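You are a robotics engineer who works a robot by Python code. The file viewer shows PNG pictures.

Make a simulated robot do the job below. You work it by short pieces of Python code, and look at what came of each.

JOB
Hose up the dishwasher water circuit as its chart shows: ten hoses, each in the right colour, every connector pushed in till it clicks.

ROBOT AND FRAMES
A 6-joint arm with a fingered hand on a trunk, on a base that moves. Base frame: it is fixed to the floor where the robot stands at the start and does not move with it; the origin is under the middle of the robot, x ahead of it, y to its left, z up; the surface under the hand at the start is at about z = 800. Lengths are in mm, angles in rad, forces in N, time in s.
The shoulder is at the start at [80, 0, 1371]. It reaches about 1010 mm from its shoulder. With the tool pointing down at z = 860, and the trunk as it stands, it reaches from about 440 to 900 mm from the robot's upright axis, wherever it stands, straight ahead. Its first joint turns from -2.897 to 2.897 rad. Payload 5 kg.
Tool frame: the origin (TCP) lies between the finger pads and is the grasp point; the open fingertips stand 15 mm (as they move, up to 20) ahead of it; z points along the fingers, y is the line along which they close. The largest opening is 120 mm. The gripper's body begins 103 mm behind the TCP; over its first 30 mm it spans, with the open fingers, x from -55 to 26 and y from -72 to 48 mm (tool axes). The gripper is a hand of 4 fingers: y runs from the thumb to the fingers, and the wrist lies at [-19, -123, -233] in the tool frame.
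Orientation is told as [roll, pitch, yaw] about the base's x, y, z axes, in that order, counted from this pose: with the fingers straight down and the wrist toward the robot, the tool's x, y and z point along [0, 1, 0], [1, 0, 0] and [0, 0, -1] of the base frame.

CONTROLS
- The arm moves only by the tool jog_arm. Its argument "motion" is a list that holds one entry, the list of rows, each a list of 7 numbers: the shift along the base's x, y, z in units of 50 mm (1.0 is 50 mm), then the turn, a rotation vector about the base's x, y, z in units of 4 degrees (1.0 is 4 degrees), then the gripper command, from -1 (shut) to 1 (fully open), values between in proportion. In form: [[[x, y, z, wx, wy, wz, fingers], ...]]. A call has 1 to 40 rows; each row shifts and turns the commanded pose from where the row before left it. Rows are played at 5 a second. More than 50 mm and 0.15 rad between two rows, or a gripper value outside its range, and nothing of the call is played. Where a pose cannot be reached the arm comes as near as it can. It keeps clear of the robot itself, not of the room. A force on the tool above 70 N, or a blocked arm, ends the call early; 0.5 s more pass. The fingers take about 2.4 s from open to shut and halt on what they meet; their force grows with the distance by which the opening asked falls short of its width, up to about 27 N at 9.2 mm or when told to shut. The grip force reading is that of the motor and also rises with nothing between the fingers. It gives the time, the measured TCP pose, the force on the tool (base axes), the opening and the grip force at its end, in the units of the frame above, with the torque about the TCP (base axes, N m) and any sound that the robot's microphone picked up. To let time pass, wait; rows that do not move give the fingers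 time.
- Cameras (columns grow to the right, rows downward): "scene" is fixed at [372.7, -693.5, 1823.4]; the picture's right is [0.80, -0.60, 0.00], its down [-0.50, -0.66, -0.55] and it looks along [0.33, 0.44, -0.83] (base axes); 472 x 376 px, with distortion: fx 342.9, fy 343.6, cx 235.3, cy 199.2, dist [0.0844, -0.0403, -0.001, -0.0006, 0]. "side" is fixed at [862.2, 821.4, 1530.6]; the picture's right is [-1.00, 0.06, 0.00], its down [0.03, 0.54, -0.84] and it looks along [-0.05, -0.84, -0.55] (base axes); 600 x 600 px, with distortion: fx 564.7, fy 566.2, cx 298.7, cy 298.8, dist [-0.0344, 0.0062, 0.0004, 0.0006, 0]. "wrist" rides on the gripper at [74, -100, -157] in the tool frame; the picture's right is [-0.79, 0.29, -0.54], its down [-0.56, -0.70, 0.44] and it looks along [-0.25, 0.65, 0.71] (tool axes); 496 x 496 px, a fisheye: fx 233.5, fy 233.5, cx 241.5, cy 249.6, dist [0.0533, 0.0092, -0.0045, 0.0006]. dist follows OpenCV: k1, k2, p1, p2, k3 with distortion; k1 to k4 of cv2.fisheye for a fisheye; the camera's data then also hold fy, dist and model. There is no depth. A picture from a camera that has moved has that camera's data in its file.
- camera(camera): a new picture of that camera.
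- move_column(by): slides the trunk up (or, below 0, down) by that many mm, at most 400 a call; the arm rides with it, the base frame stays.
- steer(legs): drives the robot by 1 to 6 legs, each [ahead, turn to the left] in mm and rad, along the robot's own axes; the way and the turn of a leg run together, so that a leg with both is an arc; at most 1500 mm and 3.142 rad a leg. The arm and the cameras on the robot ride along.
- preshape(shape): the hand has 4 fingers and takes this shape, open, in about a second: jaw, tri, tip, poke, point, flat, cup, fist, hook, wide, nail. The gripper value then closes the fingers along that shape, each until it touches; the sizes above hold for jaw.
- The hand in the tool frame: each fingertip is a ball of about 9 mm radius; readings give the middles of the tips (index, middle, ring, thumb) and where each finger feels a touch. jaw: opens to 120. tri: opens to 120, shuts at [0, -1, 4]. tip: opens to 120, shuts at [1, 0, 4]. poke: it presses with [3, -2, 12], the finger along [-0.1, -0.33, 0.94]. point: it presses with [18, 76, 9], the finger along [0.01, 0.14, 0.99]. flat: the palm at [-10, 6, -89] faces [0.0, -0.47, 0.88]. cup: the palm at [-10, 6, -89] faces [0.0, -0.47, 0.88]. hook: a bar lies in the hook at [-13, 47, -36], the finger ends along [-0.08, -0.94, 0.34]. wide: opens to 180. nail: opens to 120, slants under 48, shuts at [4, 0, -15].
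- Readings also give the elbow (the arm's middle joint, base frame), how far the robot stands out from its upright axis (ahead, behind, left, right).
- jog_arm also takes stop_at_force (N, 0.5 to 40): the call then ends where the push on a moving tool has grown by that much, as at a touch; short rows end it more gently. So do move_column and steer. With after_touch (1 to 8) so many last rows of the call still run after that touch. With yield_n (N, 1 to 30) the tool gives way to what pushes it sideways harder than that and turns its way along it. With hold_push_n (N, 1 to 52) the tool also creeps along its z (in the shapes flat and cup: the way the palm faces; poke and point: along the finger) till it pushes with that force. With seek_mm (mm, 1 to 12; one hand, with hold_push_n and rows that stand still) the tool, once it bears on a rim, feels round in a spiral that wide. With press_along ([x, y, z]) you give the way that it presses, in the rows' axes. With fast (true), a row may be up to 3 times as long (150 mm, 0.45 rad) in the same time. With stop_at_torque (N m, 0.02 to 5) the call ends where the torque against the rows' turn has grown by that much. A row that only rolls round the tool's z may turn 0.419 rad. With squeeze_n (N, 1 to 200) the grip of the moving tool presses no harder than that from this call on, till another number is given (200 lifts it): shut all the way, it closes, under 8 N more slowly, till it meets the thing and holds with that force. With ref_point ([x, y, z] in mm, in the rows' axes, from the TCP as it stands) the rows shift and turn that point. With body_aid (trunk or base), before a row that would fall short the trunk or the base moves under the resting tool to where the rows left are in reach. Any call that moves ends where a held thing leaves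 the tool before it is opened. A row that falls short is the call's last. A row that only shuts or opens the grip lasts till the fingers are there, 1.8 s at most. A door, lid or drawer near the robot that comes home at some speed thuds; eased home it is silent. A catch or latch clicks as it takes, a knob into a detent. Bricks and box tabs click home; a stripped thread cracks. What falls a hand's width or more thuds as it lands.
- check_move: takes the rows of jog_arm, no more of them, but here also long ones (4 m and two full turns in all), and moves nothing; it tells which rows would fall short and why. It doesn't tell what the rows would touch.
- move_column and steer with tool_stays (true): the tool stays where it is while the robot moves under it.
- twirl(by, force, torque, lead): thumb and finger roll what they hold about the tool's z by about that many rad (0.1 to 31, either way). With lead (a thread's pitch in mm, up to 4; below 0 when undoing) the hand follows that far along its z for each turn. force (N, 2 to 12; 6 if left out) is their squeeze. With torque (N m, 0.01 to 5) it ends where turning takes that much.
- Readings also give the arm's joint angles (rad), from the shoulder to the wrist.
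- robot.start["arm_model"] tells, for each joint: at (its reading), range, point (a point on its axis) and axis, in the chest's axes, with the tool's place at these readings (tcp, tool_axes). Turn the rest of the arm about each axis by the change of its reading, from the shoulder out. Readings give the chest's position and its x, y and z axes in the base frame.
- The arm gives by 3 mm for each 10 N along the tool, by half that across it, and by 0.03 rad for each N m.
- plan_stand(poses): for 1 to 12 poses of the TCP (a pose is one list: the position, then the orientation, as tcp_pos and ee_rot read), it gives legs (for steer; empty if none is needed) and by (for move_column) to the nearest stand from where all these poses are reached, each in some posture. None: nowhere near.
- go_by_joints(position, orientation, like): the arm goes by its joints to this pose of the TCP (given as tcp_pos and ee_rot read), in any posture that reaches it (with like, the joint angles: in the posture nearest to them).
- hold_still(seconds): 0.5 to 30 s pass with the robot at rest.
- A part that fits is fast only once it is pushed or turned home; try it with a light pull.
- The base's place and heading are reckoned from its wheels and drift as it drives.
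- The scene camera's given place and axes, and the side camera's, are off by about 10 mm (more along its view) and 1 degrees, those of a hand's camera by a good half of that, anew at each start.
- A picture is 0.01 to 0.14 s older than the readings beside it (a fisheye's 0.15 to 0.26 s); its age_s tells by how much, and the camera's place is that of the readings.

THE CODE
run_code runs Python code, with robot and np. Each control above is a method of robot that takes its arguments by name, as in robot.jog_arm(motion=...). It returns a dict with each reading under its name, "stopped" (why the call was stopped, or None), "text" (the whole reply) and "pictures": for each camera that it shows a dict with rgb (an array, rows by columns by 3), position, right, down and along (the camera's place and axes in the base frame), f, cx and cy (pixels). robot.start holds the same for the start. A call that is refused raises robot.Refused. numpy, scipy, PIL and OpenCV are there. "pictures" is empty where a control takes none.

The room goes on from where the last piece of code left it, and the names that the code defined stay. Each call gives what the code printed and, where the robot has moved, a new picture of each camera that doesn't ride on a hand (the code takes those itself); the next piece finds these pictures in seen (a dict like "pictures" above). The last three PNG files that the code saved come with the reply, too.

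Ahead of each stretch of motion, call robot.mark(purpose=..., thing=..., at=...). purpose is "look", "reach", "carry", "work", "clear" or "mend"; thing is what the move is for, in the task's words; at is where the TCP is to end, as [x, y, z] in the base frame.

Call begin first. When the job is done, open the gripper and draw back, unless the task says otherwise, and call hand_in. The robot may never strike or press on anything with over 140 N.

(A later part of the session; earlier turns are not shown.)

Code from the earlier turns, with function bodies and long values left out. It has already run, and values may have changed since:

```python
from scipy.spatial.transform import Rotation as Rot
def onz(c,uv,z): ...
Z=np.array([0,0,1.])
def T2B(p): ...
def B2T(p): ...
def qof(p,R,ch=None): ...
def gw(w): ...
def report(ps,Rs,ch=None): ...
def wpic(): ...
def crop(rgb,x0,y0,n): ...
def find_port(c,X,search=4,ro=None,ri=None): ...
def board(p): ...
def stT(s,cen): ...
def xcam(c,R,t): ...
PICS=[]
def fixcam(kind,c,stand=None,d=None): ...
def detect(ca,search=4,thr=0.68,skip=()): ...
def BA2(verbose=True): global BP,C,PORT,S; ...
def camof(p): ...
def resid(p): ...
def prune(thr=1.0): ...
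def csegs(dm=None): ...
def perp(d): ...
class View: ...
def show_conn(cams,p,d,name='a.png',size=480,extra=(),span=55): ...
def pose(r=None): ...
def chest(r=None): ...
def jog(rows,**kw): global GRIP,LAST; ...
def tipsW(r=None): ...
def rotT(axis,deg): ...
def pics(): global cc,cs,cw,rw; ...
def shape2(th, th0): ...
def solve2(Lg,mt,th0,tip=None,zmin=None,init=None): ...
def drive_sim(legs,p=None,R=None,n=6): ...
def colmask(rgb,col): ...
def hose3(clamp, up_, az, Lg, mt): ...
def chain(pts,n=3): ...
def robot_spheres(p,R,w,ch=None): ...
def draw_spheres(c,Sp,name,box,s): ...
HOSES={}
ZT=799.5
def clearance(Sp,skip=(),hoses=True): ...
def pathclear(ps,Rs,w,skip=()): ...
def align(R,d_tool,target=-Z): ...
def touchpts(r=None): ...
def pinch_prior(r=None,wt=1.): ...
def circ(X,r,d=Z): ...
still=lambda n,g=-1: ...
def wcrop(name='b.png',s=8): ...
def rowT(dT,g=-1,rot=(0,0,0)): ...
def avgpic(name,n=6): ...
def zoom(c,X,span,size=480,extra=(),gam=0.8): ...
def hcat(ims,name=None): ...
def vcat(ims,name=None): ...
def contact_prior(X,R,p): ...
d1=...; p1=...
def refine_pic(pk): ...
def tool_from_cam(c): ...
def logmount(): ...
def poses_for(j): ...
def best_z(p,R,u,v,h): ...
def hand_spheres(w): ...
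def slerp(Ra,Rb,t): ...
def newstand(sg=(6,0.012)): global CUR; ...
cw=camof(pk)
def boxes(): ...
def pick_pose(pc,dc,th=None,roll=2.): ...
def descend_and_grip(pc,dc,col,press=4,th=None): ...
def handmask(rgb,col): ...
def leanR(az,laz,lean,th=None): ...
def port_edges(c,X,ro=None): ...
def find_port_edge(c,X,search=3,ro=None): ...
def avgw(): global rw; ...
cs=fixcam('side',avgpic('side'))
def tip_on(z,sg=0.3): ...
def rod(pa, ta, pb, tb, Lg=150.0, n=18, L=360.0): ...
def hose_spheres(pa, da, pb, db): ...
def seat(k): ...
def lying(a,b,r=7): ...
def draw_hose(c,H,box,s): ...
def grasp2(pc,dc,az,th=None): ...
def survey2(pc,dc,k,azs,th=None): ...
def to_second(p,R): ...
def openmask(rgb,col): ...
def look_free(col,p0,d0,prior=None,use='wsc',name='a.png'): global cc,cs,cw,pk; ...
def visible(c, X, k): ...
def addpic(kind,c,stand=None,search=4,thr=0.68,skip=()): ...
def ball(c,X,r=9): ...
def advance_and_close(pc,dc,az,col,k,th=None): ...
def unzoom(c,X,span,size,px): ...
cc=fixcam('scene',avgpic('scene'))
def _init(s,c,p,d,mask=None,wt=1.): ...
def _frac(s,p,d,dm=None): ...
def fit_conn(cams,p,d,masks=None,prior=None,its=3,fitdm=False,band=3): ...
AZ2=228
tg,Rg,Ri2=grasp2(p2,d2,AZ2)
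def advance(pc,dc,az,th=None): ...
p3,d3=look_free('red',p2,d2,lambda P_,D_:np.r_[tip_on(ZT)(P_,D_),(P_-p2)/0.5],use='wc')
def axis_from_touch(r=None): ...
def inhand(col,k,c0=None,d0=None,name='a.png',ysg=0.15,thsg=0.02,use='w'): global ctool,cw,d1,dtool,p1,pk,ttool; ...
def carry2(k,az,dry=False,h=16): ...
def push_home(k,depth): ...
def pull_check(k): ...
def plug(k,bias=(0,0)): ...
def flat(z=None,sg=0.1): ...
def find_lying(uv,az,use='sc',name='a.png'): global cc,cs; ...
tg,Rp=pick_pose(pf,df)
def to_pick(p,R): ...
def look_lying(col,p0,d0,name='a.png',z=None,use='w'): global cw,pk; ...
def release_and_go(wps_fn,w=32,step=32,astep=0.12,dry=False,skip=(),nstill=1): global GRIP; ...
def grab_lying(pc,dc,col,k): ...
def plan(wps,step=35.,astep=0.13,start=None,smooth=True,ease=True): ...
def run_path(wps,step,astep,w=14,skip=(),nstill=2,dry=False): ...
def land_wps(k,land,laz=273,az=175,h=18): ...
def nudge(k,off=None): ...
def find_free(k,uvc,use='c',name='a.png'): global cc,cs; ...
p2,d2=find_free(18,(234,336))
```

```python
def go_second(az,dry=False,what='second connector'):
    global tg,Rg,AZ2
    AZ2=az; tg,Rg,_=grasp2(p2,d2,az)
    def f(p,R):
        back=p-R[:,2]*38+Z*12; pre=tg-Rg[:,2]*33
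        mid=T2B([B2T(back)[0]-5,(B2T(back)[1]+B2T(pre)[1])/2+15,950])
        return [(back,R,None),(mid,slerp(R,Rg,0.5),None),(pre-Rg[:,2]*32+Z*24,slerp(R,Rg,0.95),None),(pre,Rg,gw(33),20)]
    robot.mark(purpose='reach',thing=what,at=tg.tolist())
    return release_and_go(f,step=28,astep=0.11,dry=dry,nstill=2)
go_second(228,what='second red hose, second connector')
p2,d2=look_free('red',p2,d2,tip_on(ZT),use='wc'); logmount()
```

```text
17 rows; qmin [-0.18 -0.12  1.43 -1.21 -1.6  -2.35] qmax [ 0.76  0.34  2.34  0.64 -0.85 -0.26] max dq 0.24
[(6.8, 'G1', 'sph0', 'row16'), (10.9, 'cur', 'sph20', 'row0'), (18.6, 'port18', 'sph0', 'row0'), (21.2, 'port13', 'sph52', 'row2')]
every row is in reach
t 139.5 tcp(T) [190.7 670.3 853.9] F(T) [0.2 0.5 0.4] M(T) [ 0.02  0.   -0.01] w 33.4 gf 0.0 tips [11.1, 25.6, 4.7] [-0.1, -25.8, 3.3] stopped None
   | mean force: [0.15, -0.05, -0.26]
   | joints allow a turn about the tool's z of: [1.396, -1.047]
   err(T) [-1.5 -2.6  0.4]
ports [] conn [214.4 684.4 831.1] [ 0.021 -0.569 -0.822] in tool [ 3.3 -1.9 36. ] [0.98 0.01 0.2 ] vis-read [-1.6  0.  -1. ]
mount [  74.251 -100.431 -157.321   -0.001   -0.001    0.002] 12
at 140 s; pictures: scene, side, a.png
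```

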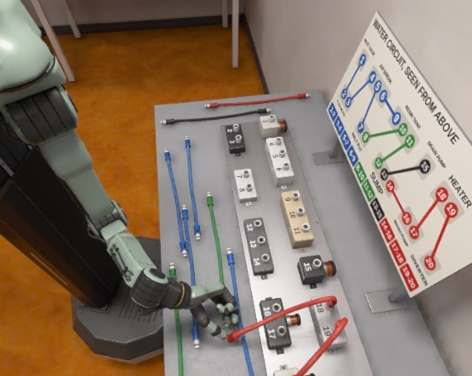

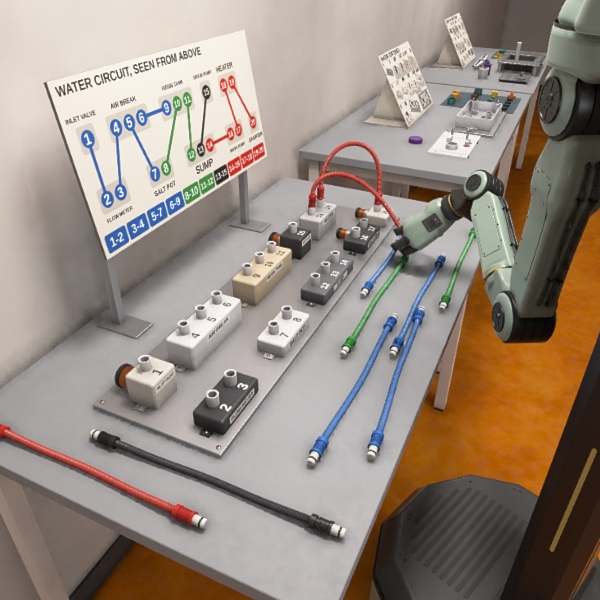

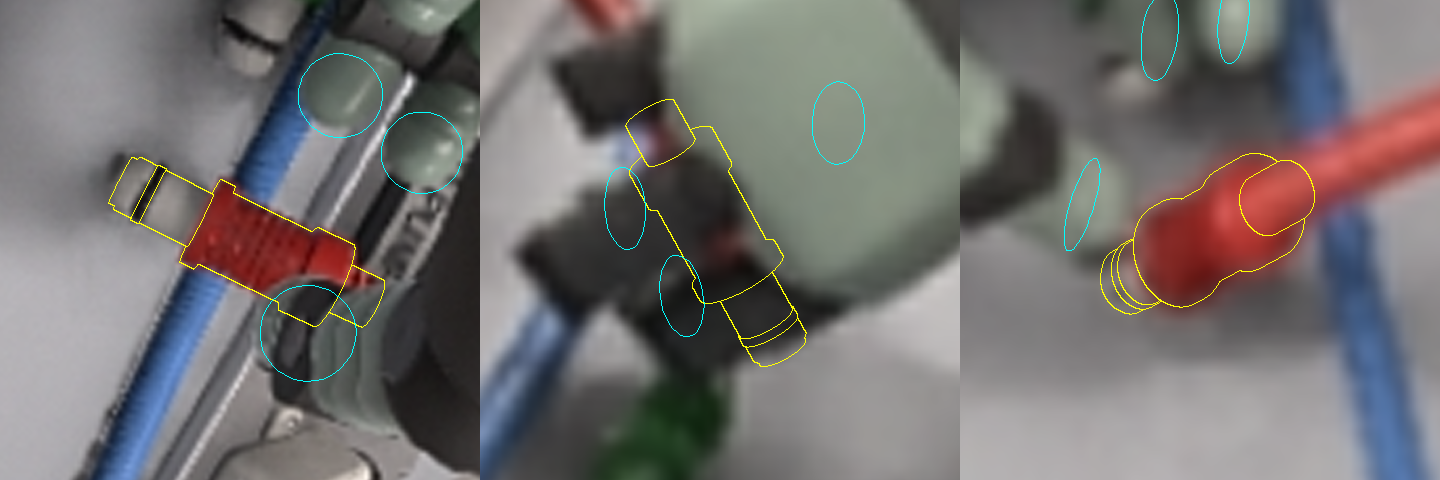

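```python
PIN2=np.array([-0.3,-0.7,-1.6])
def take_second(col,k,use='wc'):
    global p3,d3
    r=advance(p2,d2,AZ2)
    p3,d3=look_free(col,p2,d2,lambda P_,D_:np.r_[(P_-p2)/0.4,(D_-d2)/0.01],use='w',name='c.png'); PICS.pop()
    Rw,pw=tool_from_cam(cw); c=Rw.T@(p3-pw); e=c-np.array([4.0,-0.5,1.2])
    if np.abs(e).max()>5: print('OFF',e); return False
    e=np.where(np.abs(e)>1.2,e,0)
    r=jog([rowT(B2T(Rw@e),gw(27))]+still(3,-1)); print(r['fingertips'])
    if r['gripper_width']<8: print('EMPTY'); return False
    at=axis_from_touch(); d0=Rw.T@d3; d0[1]=0; d0/=np.linalg.norm(d0)
    inhand(col,k,[4.2,at[1]*0.6,at[2]+0.8],d0,thsg=0.03); return True
take_second('red',17)
```

```text
delta [ 25.632  17.597 -19.495] [ 0.028 -0.001 -0.007]
t 140.7 tcp(T) [217.8 689.9 834.5] F(T) [-0.6 -0.3  0.3] M(T) [-0.01  0.    0.06] w 33.4 gf 0.1 tips [11.1, 25.6, 4.7] [-0.1, -25.8, 3.3] stopped None
   | joints allow a turn about the tool's z of: [1.745, -1.047]
ports [] conn [214.8 683.5 831.1] [ 0.026 -0.54  -0.841] in tool [ 5.9  0.5 -2.8] [0.968 0.018 0.251] vis-read [-0.  -1.3 -0.7]
t 142.7 tcp(T) [215.5 685.6 837.7] F(T) [-0.3  0.3 -0.2] M(T) [-0.04 -0.02  0.03] w 12.9 gf 26.7 tips [10.2, 14.3, 4.3] [0.5, -17.5, 3.3] stopped None
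   | mean force: [0.06, -0.44, 0.19]
   | touch: [[10.6, 9.1, 3.7], [-11.4, 7.8, 1.0], -, [0.5, -11.2, 2.5]]
   | joints allow a turn about the tool's z of: [1.745, -1.047]
[[10.2, 14.3, 4.3], [-12.1, 13.1, 3.8], [-32.0, -6.9, -73.3], [0.5, -17.5, 3.3]]
ports seen [] touch axis [ 0.2 -1.4  0.4] in tool [ 3.6 -0.9  3.5] [0.938 0.05  0.342] theta 70.0 tip-port [  -5.9 -145.3  -64.8] d [ 0.067 -0.459 -0.886] vis-read [ 0.1  0.2 -1.6]
at 143 s; pictures: scene, side, c.png, a.png
```

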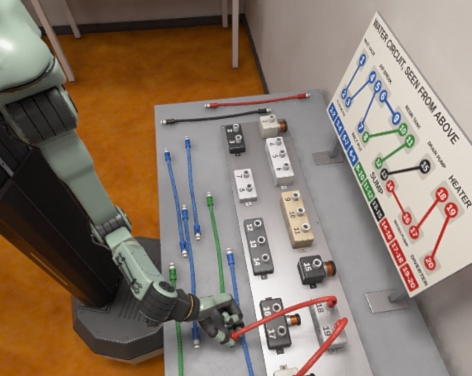

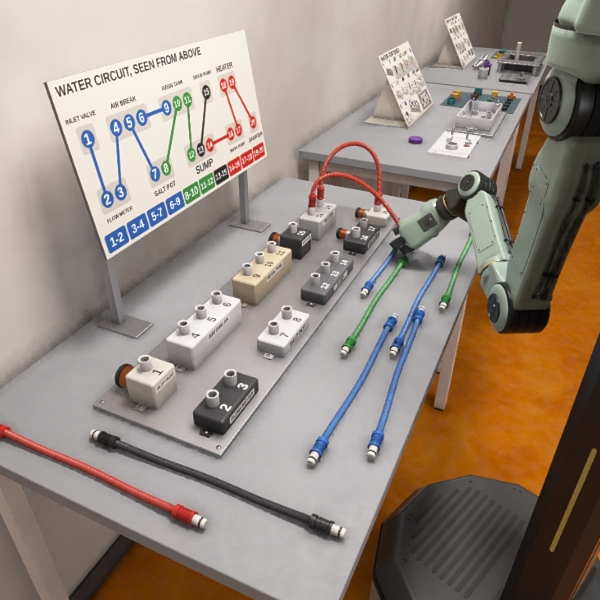

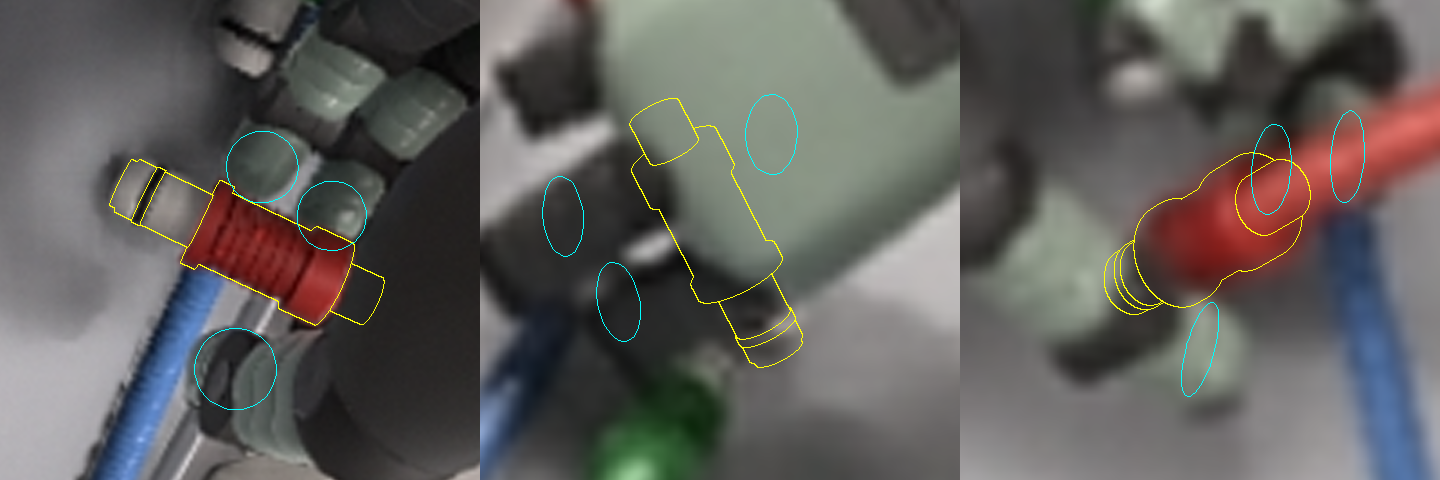

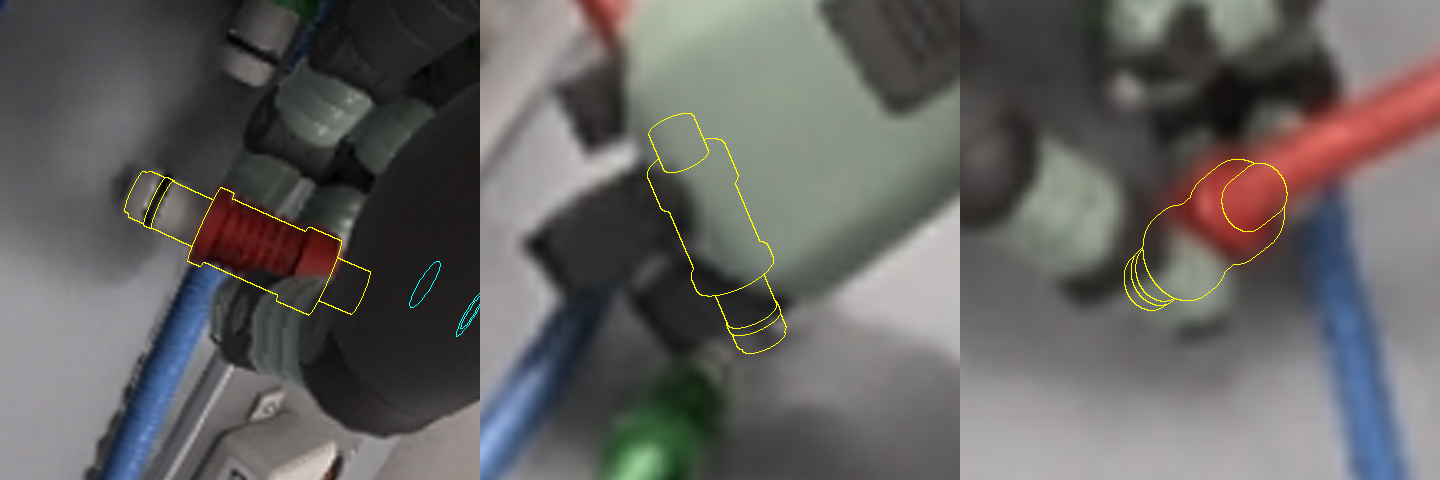

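```python
ctool=np.array([3.9,-1.2,2.2]); dtool=np.array([np.sin(np.radians(73)),0.025,np.cos(np.radians(73))]); dtool/=np.linalg.norm(dtool); ttool=ctool+35*dtool
r=carry2(17,226,h=14); print(r['fingertips'])
pw,Rw=inhand('red',17); logmount(); wcrop()
```

```text
[(13.0, 'G1', 'sph2', 'row0'), (17.6, 'B4', 'sph0', 'row0'), (22.7, 'table', 'sph0', 'row0'), (33.0, 'port17', 'sph0', 'row10')] tip [(7.0, 'port17', 8), (29.0, 'blk16', 8)] seated [(7.3, 'port16', 5), (20.9, 'blk16', 0)]
11 rows; qmin [ 0.63  0.03  1.85  0.66 -1.51 -2.38] qmax [ 0.78  0.09  2.04  1.02 -1.06 -2.3 ] max dq 0.07
t 146.0 tcp(T) [224.4 814.9 915.3] F(T) [ 0.4  0.5 -0.3] M(T) [ 0.05  0.04 -0.04] w 12.7 gf 27.2 tips [10.2, 14.3, 4.3] [0.5, -17.5, 3.3] stopped None
   | mean force: [-0.35, 0.07, -0.3]
   | touch: [[10.8, 8.1, 4.0], [-11.6, 7.7, 1.3], -, [0.4, -10.3, 2.2]]
   | joints allow a turn about the tool's z of: [1.222, -1.396]
   err(T) [-0.2  1.1 -3.7] rot [ 0.001  0.001 -0.003] q [0.623, 0.082, 0.0, 1.838, 1.019, -1.04, -2.384]
[[10.2, 14.3, 4.3], [-12.1, 13.1, 3.8], [-32.6, -4.7, -78.2], [0.5, -17.5, 3.3]]
ports seen [13] touch axis [ 0.1 -1.4  0.5] in tool [ 4.5 -1.4  1.3] [0.94  0.017 0.341] theta 70.1 tip-port [-0.2  1.5  9.8] d [ 0.043  0.029 -0.999] vis-read [-0.9  0.3 -0.3]
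mount [  74.224 -100.359 -157.422   -0.001   -0.001    0.002] 13
at 146 s; pictures: scene, side, a.png, b.png
```

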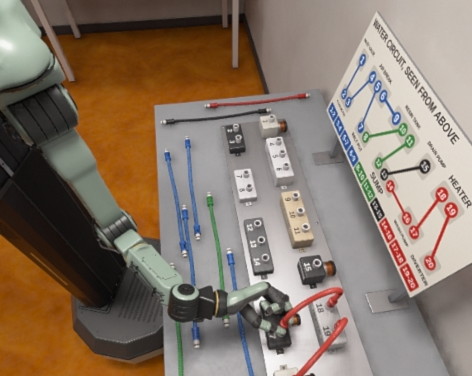

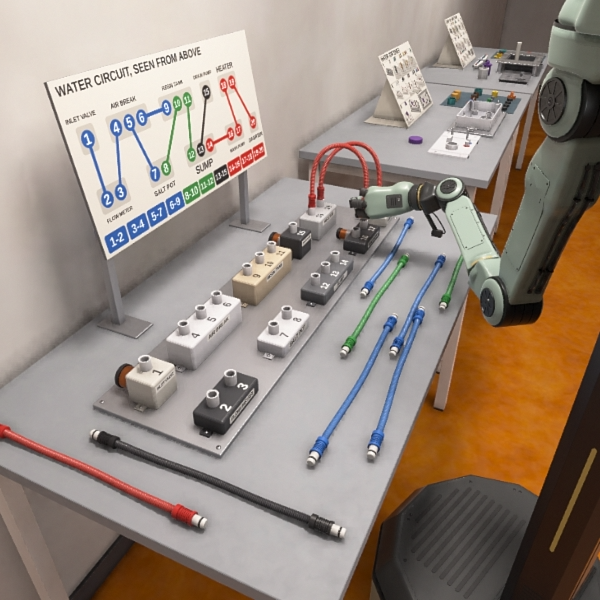

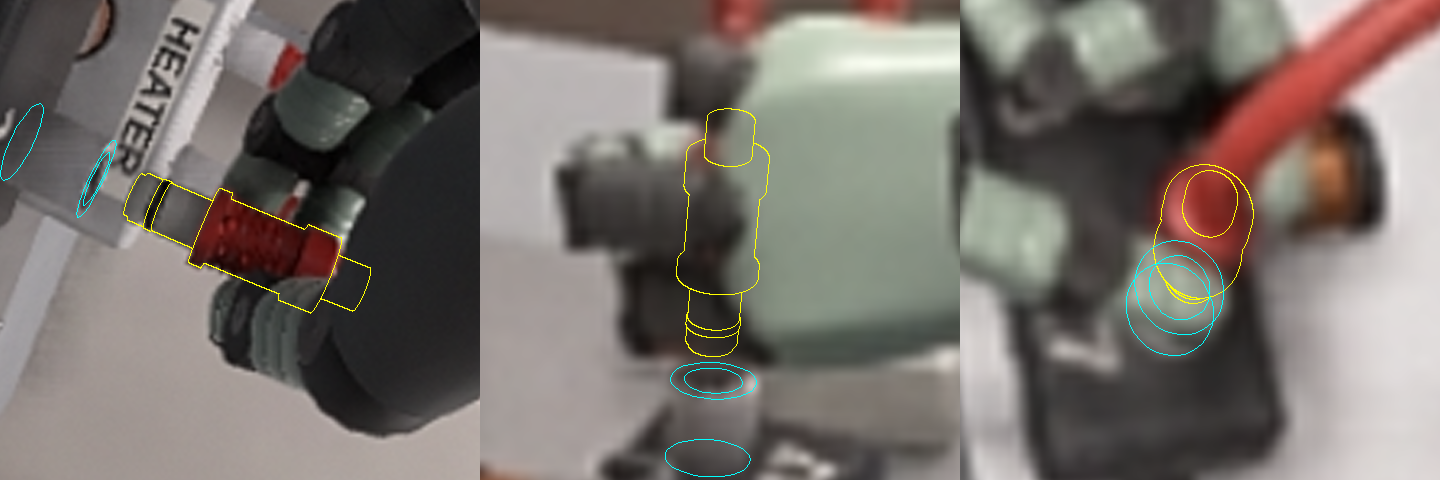

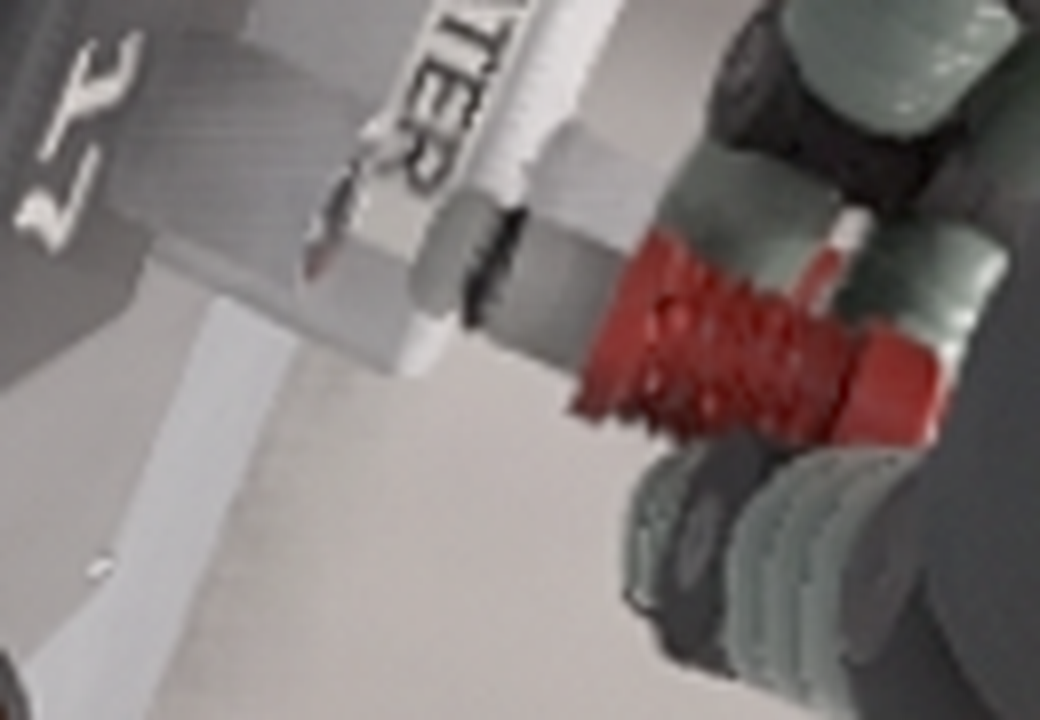

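```python
plug(17,bias=(-0.1,-0.7))
```

```text
t 147.7 tcp(T) [223.6 815.3 904.4] F(T) [-0.1  0.3  0.4] M(T) [ 0.07 -0.01  0.02] w 12.9 gf 26.9 tips [10.7, 14.4, 3.6] [-1.7, -16.8, 3.2] stopped stopped in row 6: the force on the tool changed by as much as was asked; the commanded pose now lies on the row's line, as far along as the tool got
   | touch: [[11.7, 8.0, 3.3], [-10.1, 7.6, 1.7], -, [0.3, -11.1, 1.6]]
   | joints allow a turn about the tool's z of: [1.396, -1.396]
   | stopped in row 6: the force on the tool changed by as much as was asked; the commanded pose now lies on the row's line, as far along as the tool got
moved [ -0.9   0.3 -10.9] depth 1.1
AT RIM
at 148 s; pictures: scene, side, b.png
```

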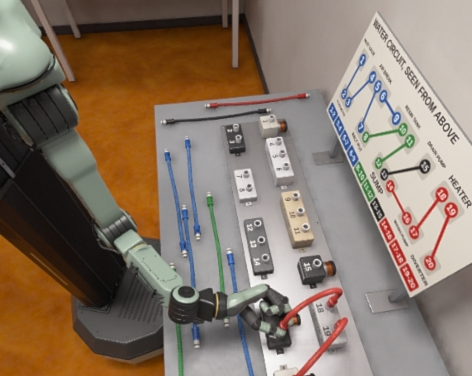

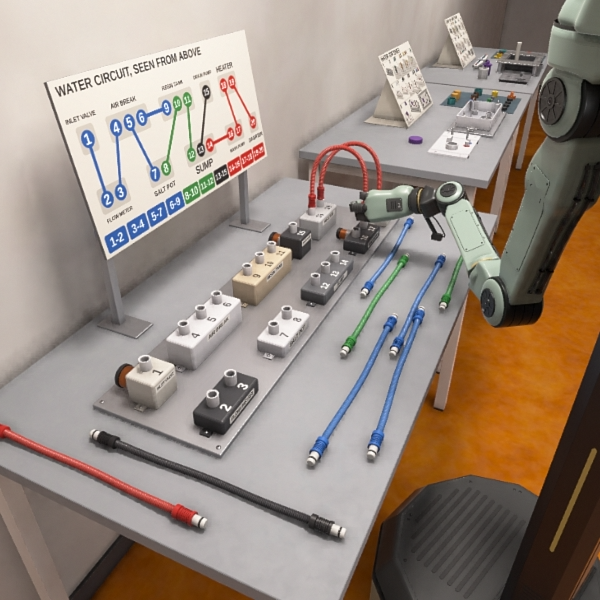

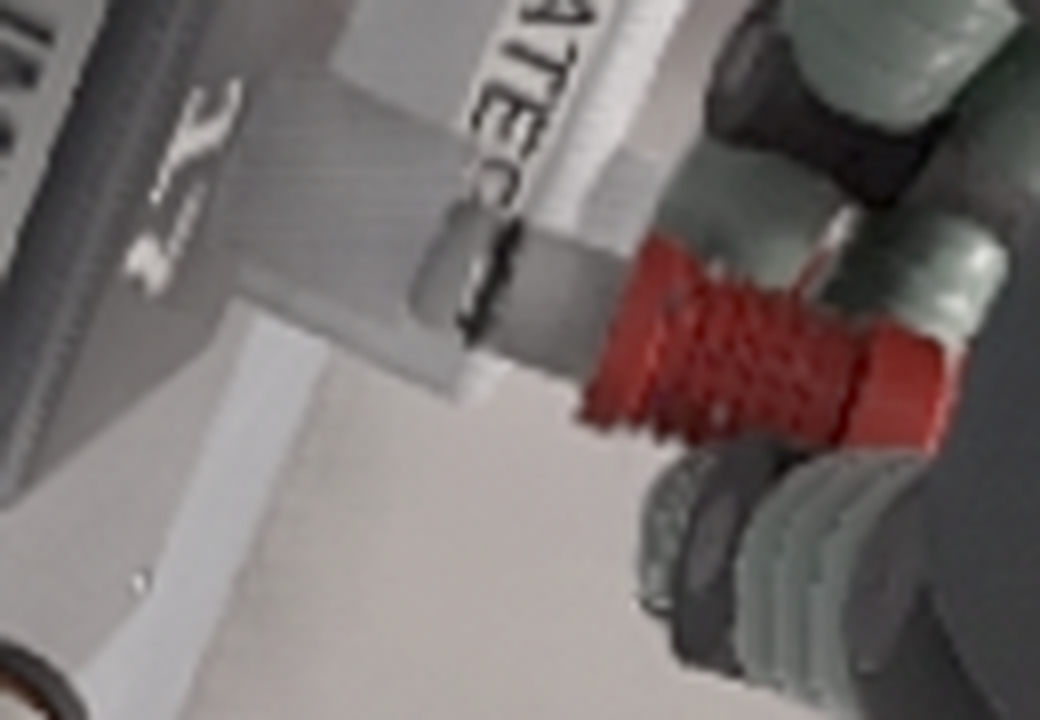

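```python
pa=pose()[0]
r=jog([rowT([-1.4,0.3,0.5])]); 
r=jog(still(3),hold_push_n=9,seek_mm=4,press_along=[0,0,-1]); print('moved',B2T(pose()[0]-pa))
pics(); wcrop()
```

```text
t 148.1 tcp(T) [223.  815.4 904.4] F(T) [0.3 0.1 0.1] M(T) [0.02 0.   0.03] w 12.9 gf 27.1 tips [10.7, 14.4, 3.6] [-1.3, -18.0, 3.1] stopped None
   | touch: [[10.9, 8.1, 3.1], [-11.3, 7.5, 1.9], -, [-0.4, -10.3, 2.1]]
   | joints allow a turn about the tool's z of: [1.396, -1.396]
t 153.8 tcp(T) [223.5 815.7 891.7] F(T) [ 1.8 -0.5  0.9] M(T) [ 0.   -0.01  0.02] w 12.9 gf 27.3 tips [10.7, 14.4, 3.6] [-0.2, -17.6, 2.0] stopped stopped in row 3: it sank and bears again, or is held from two sides; the commanded pose is now the measured one
   | mean force: [0.81, -1.01, 4.26]
   | touch: [[12.1, 8.4, 3.1], [-11.3, 8.4, 1.1], -, [1.4, -11.4, 1.7]]
   | joints allow a turn about the tool's z of: [1.222, -1.571]
   | the tool went since the first touch: [-0.3, -0.8, -11.3]
   | stopped in row 3: it sank and bears again, or is held from two sides; the commanded pose is now the measured one
moved [ -0.097   0.401 -12.7  ]
at 154 s; pictures: scene, side, b.png
```

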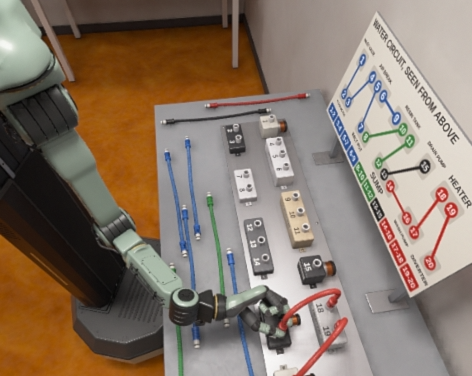

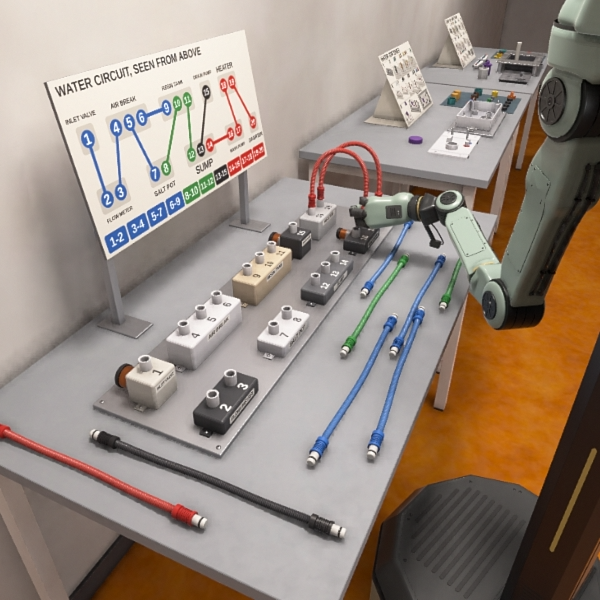

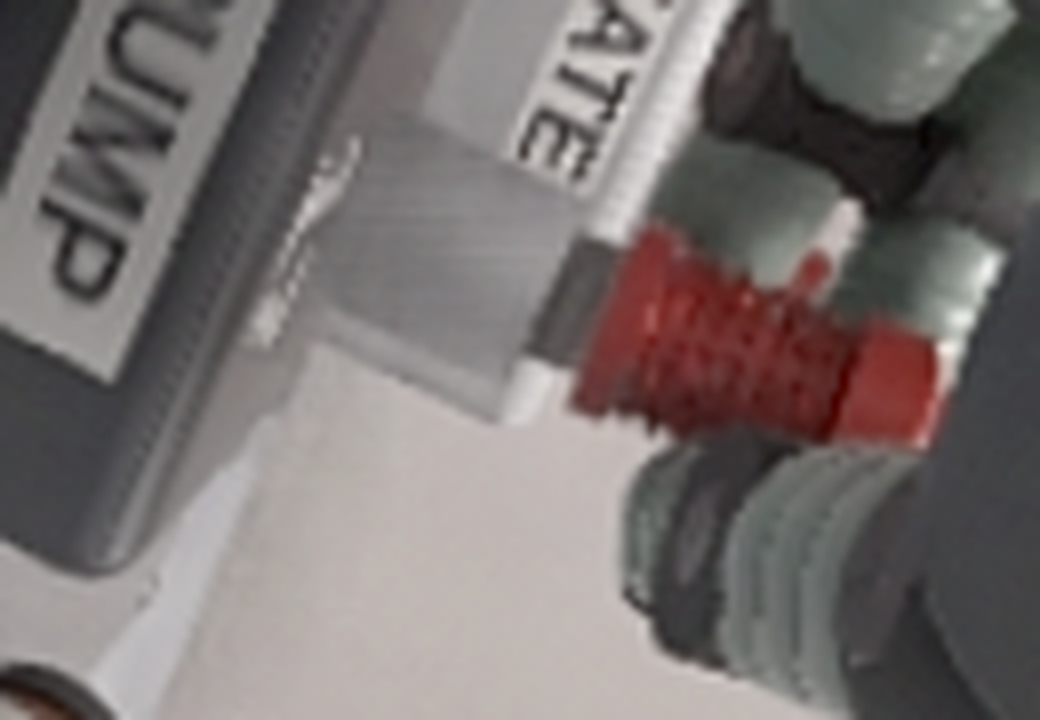

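```python
push_home(17,13.8)
```

```text
t 155.4 tcp(T) [223.8 814.5 884.5] F(T) [ 0.4  0.9 16.4] M(T) [ 0.02  0.09 -0.02] w 13.1 gf 26.7 tips [10.7, 14.4, 3.6] [-1.2, -18.4, 2.3] stopped None
   | touch: [[11.8, 8.5, 3.5], [-11.4, 8.0, 1.8], -, [-0.6, -10.9, 1.3]]
   | joints allow a turn about the tool's z of: [1.222, -1.571]
   | heard: snap
push moved [ 0.3 -1.2 -7.2]
t 156.6 tcp(T) [223.8 815.5 888.4] F(T) [  2.2  -1.8 -10.5] M(T) [-0.05 -0.05  0.03] w 13.0 gf 26.7 tips [11.6, 14.0, 3.4] [2.2, -17.7, 3.1] stopped None
   | mean force: [-2.45, -2.12, -10.35]
   | touch: [[12.1, 7.5, 3.2], [-9.3, 7.2, 1.0], -, [2.0, -10.9, 1.9]]
   | joints allow a turn about the tool's z of: [1.222, -1.571]
pull rose 3.9
HELD
at 157 s; pictures: scene, side, b.png
```

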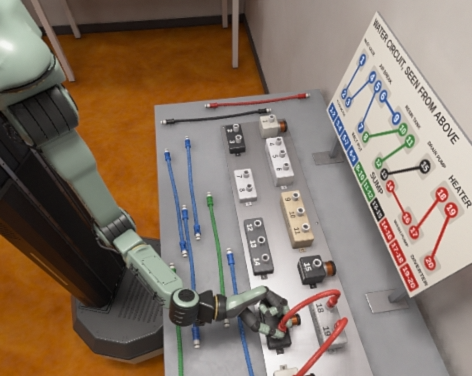

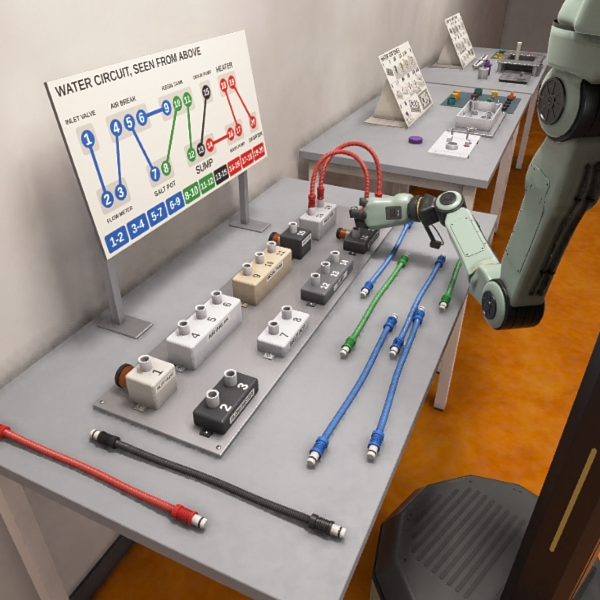

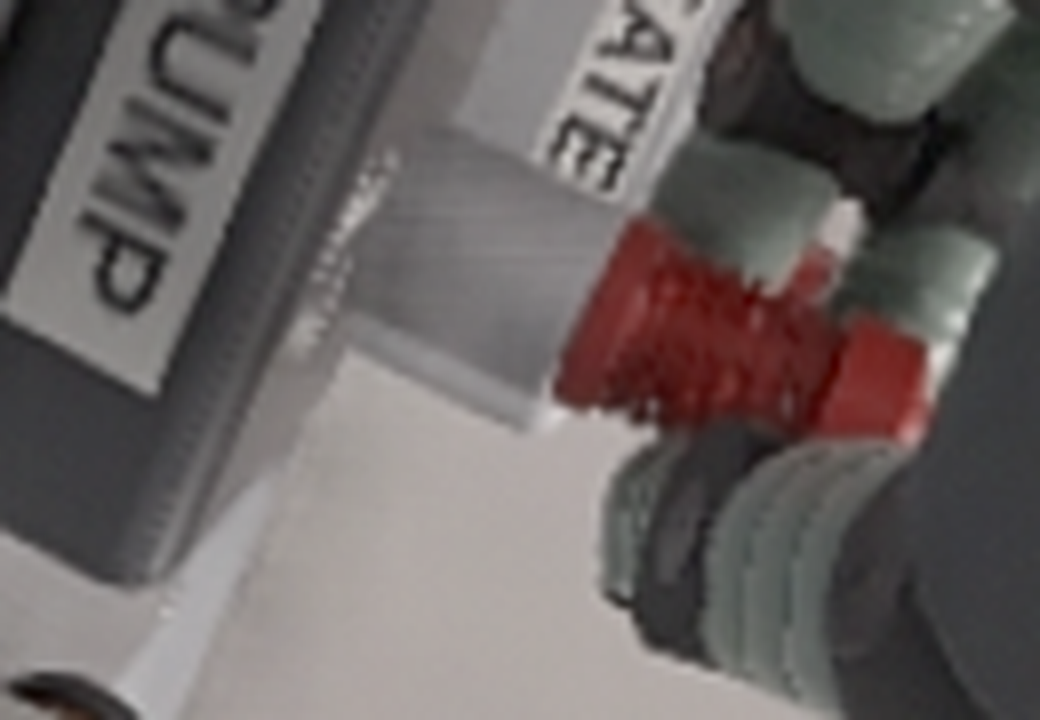

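```python
HOSES.pop('cur'); HOSES['a18']=hose_spheres(seat(18),-Z,seat(17),-Z)
pf,df=find_lying((-734,743),270)
from PIL import Image
Image.fromarray(cs['rgb'].astype(np.uint8)).resize((1200,1200),Image.LANCZOS).save('b.png')
Image.fromarray(cc['rgb'].astype(np.uint8)).resize((1180,940),Image.LANCZOS).save('c.png')
```

```text
lying at [-732.3  742.9  810.2] [ 0.015 -1.    -0.001]
at 157 s; pictures: a.png, b.png, c.png
```

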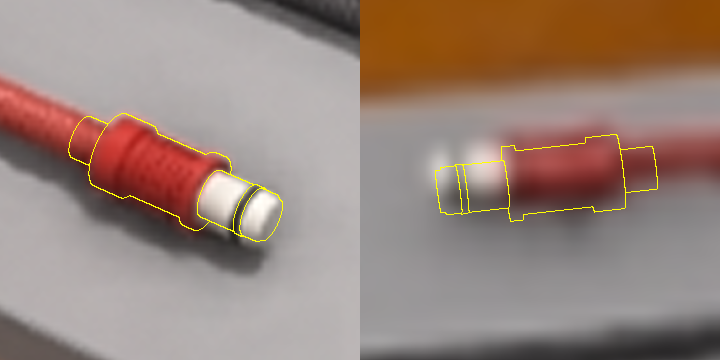

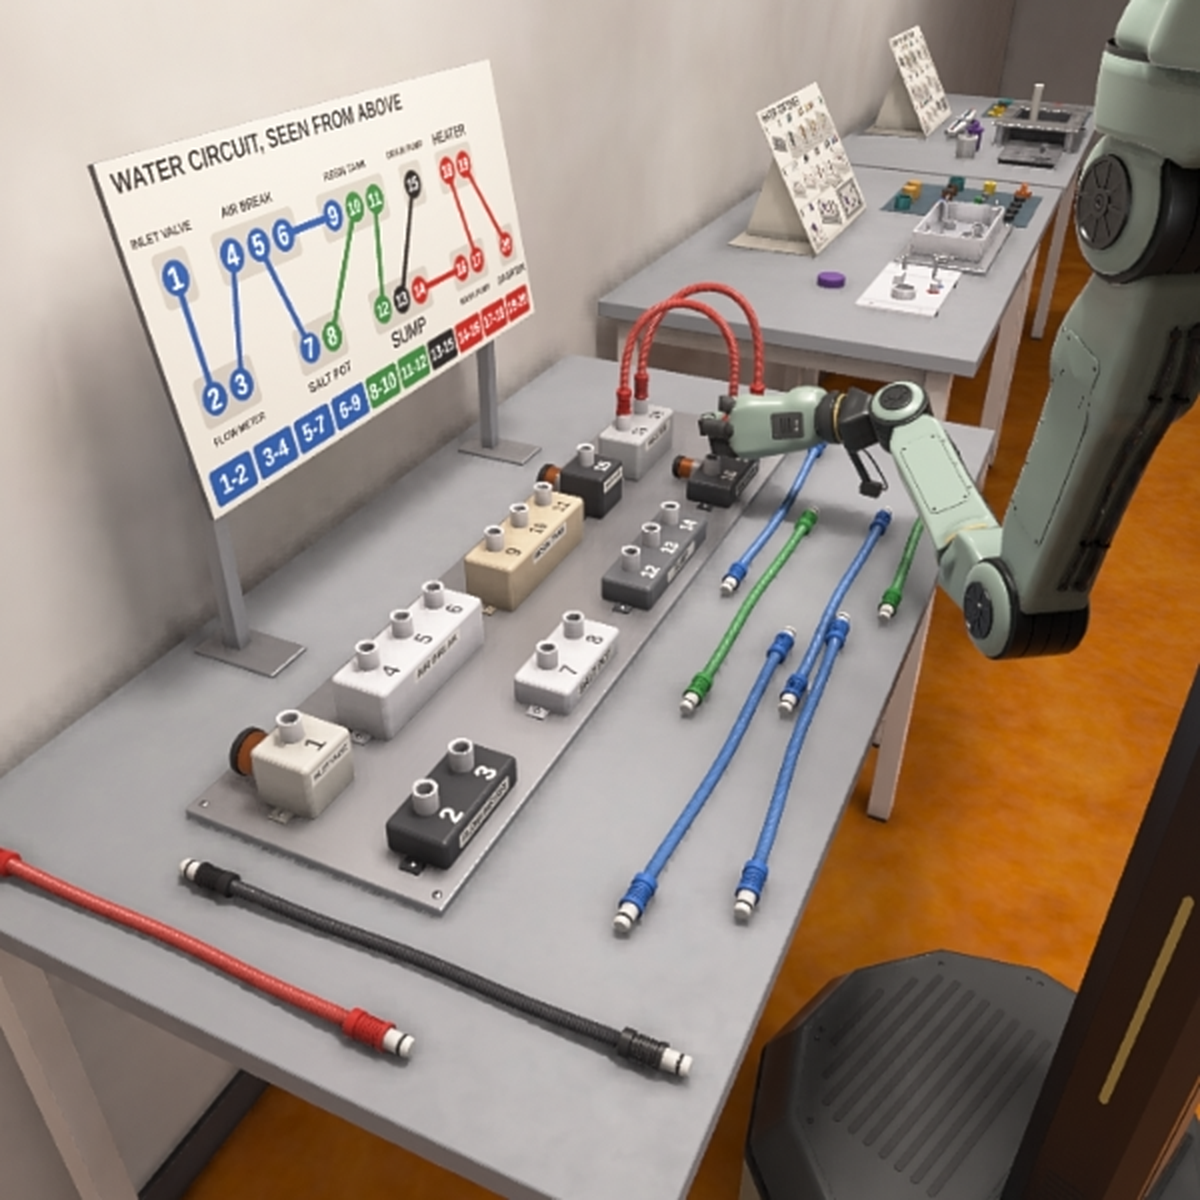

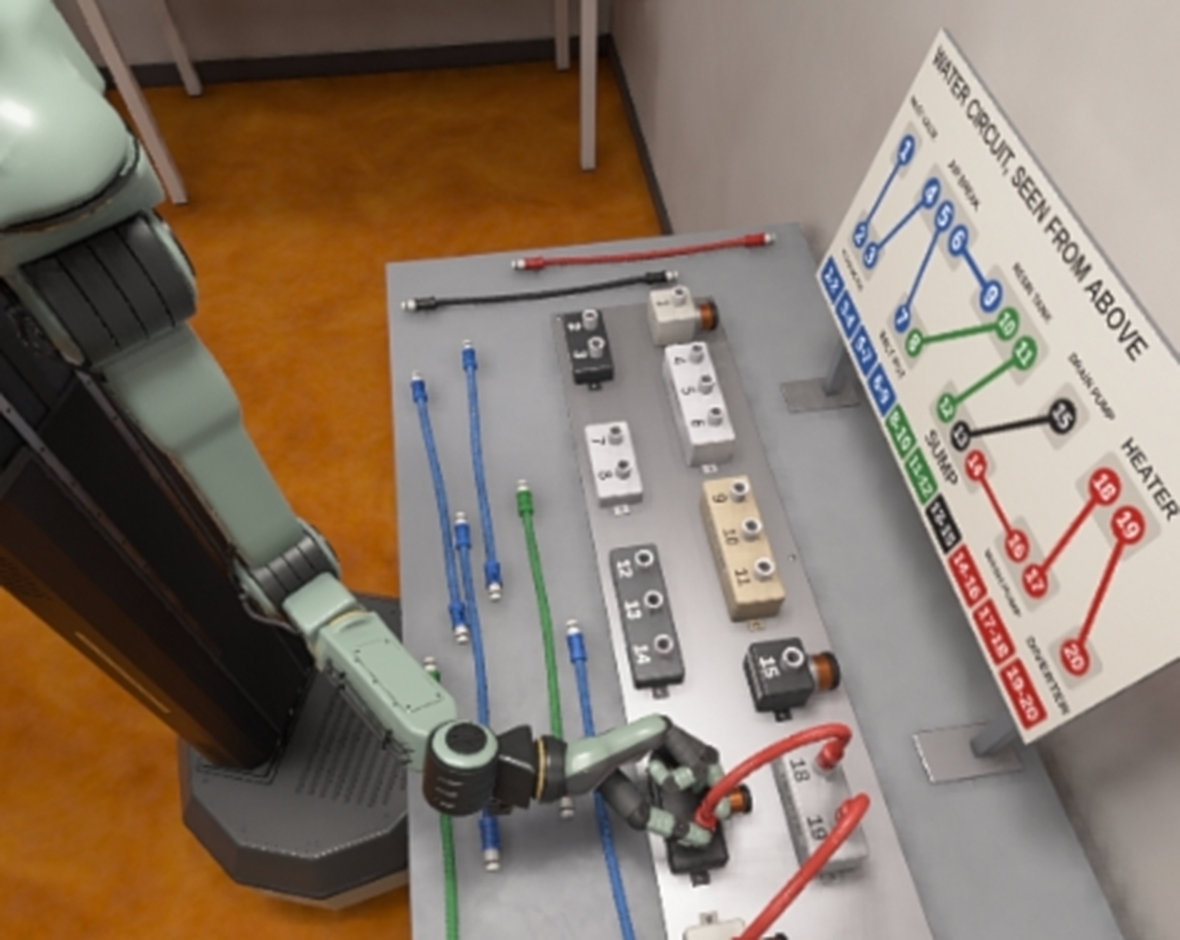

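```python
tg,Rp=pick_pose(pf,df); print(B2T(tg),B2T(Rp.T))
def fn(p,R):
    return [(p-R[:,2]*38+Z*14,R,None),(T2B([140,770,950]),slerp(R,Rp,.2),None),(T2B([-180,800,960]),slerp(R,Rp,.55),None),(T2B([-520,790,950]),slerp(R,Rp,.85),gw(30)),(tg+Z*22+T2B([35,3,50]),slerp(R,Rp,.98),gw(30)),(tg+Z*22,Rp,gw(30))]
release_and_go(fn,w=34,step=47,astep=0.13,nstill=2,dry=True)
p,R=pose(); print(np.degrees(Rot.from_matrix(Rp@R.T).magnitude()), qof(tg,Rp))
```

```text
[-732.923  747.828  814.181] [[ 0.021 -0.981  0.191]
 [-0.999 -0.015  0.035]
 [-0.031 -0.191 -0.981]]
26 rows; qmin [-1.09 -0.01  1.04  0.44 -2.02 -2.46] qmax [ 0.65  0.7   2.37  1.07 -1.02 -0.68] max dq 0.18
[(12.4, 'a18', 'sph20', 'row0'), (13.2, 'R3', 'sph10', 'row25'), (20.2, 'port16', 'sph2', 'row0'), (21.4, 'table', 'sph10', 'row25')]
every row is in reach
94.85533944974634 [-1.091  0.696  0.973  0.624 -1.34  -0.823]
at 157 s; pictures: scene, side
```

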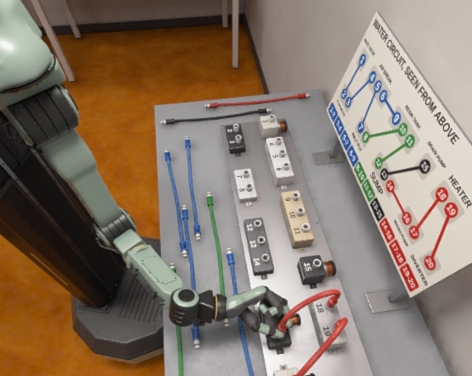

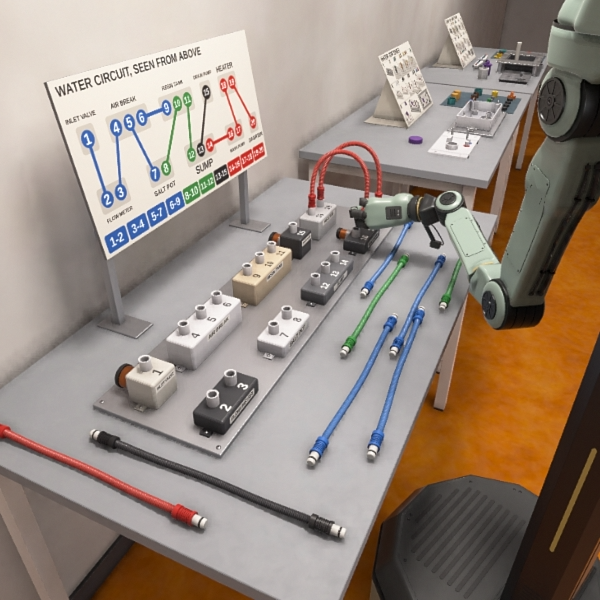

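```python
p,R=pose()
for (a,b,c,vv) in [(.2,.55,.85,800),(.12,.3,.7,800),(.1,.25,.65,830),(.15,.35,.75,830),(.2,.4,.8,850)]:
    def fn(p,R):
        return [(p-R[:,2]*38+Z*14,R,None),(T2B([140,775,950]),slerp(R,Rp,a),None),(T2B([-180,vv,960]),slerp(R,Rp,b),None),(T2B([-520,vv-15,950]),slerp(R,Rp,c),gw(30)),(tg+Z*22+T2B([35,3,50]),slerp(R,Rp,.97),gw(30)),(tg+Z*22,Rp,gw(30))]
    rows,ps,Rs=plan(fn(p,R),47,0.13); print(a,b,c,vv); report(ps,Rs); print(np.array([qof(x,y)[4] for x,y in zip(ps,Rs)]).round(2)); print(pathclear(ps,Rs,34))
```

```text
0.2 0.55 0.85 800
26 rows; qmin [-1.09 -0.01  1.04  0.44 -2.02 -2.47] qmax [ 0.64  0.7   2.36  1.08 -1.02 -0.67] max dq 0.18
[-1.02 -1.13 -1.31 -1.47 -1.57 -1.65 -1.72 -1.78 -1.84 -1.9  -1.95 -1.99 -2.01 -2.02 -2.02 -2.02 -2.   -1.97 -1.93 -1.89 -1.82 -1.75 -1.66 -1.57 -1.45 -1.39]
[(12.4, 'a18', 'sph20', 'row0'), (13.2, 'R3', 'sph10', 'row25'), (19.1, 'port16', 'sph2', 'row0'), (21.4, 'table', 'sph10', 'row25')]
0.12 0.3 0.7 800
24 rows; qmin [-1.09 -0.13  1.04  0.06 -1.86 -2.47] qmax [ 0.64  0.7   2.49  1.08 -1.02 -0.66] max dq 0.19
[-1.02 -1.15 -1.32 -1.35 -1.36 -1.37 -1.38 -1.4  -1.43 -1.47 -1.57 -1.67 -1.74 -1.8  -1.84 -1.86 -1.86 -1.84 -1.8  -1.74 -1.66 -1.57 -1.45 -1.39]
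[(12.5, 'a18', 'sph20', 'row0'), (13.2, 'R3', 'sph10', 'row23'), (18.8, 'port16', 'sph2', 'row0'), (21.4, 'table', 'sph10', 'row23')]
0.1 0.25 0.65 830
24 rows; qmin [-1.09 -0.14  1.04 -0.01 -1.79 -2.47] qmax [ 0.64  0.7   2.42  1.08 -1.02 -0.66] max dq 0.19
[-1.02 -1.14 -1.28 -1.29 -1.28 -1.27 -1.27 -1.28 -1.31 -1.35 -1.46 -1.56 -1.65 -1.71 -1.76 -1.78 -1.79 -1.78 -1.76 -1.72 -1.65 -1.57 -1.45 -1.39]
[(12.7, 'a18', 'sph20', 'row0'), (13.2, 'R3', 'sph10', 'row23'), (18.9, 'port16', 'sph2', 'row0'), (21.4, 'table', 'sph10', 'row23')]
0.15 0.35 0.75 830
25 rows; qmin [-1.09 -0.04  1.04  0.17 -1.87 -2.47] qmax [ 0.64  0.7   2.4   1.08 -1.02 -0.67] max dq 0.18
[-1.02 -1.14 -1.32 -1.41 -1.44 -1.46 -1.47 -1.49 -1.52 -1.56 -1.6  -1.69 -1.76 -1.81 -1.85 -1.87 -1.87 -1.85 -1.83 -1.78 -1.73 -1.65 -1.57 -1.45 -1.39]
[(12.6, 'a18', 'sph20', 'row0'), (13.2, 'R3', 'sph10', 'row24'), (19.0, 'port16', 'sph2', 'row0'), (21.4, 'table', 'sph10', 'row24')]
0.2 0.4 0.8 850
27 rows; qmin [-1.09 -0.01  1.04  0.25 -1.88 -2.47] qmax [ 0.64  0.7   2.34  1.08 -1.02 -0.68] max dq 0.17
[-1.02 -1.12 -1.3  -1.46 -1.53 -1.56 -1.57 -1.59 -1.6  -1.62 -1.65 -1.68 -1.74 -1.8  -1.84 -1.87 -1.88 -1.88 -1.87 -1.84 -1.81 -1.76 -1.71 -1.64 -1.56 -1.45
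 -1.39]
[(12.1, 'a18', 'sph20', 'row0'), (13.2, 'R3', 'sph10', 'row26'), (18.9, 'port16', 'sph2', 'row0'), (21.4, 'table', 'sph10', 'row26')]
at 157 s; pictures: none, as the robot has not moved
```

```python
def fn(p,R):
    return [(p-R[:,2]*38+Z*14,R,None),(T2B([140,775,950]),slerp(R,Rp,.13),None),(T2B([-180,810,960]),slerp(R,Rp,.33),None),(T2B([-520,795,950]),slerp(R,Rp,.72),gw(30)),(tg+Z*22+T2B([35,3,50]),slerp(R,Rp,.97),gw(30)),(tg+Z*22,Rp,gw(30))]
robot.mark(purpose='reach',thing='red hose for 14-16',at=tg.tolist())
r=release_and_go(fn,w=34,step=47,astep=0.13,nstill=2)
pf,df=look_lying('red',pf,df)
Image.fromarray(cw['rgb'].astype(np.uint8)).resize((992,992),Image.LANCZOS).save('b.png')
```

```text
24 rows; qmin [-1.09 -0.09  1.04  0.12 -1.87 -2.46] qmax [ 0.64  0.7   2.46  1.08 -1.02 -0.66] max dq 0.19
[(13.1, 'a18', 'sph20', 'row0'), (13.2, 'R3', 'sph10', 'row23'), (20.1, 'port16', 'sph2', 'row0'), (21.4, 'table', 'sph10', 'row23')]
every row is in reach
t 163.3 tcp(T) [-732.8  748.   839.4] F(T) [ 0.4 -0.1  0.3] M(T) [ 0.03 -0.03 -0.02] w 32.2 gf 0.1 tips [10.7, 23.8, 4.4] [0.5, -25.9, 3.1] stopped None
   | mean force: [0.1, 0.25, -0.21]
   | joints allow a turn about the tool's z of: [2.269, -0.524]
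   err(T) [0.2 0.2 3.2]
ports [] conn [-735.1  743.3  810.1] [-0.012 -1.     0.   ] in tool [-1.8  1.7 28.3] vis-read [ 0.3 -1.3 -1.3]
at 163 s; pictures: scene, side, a.png, b.png
```

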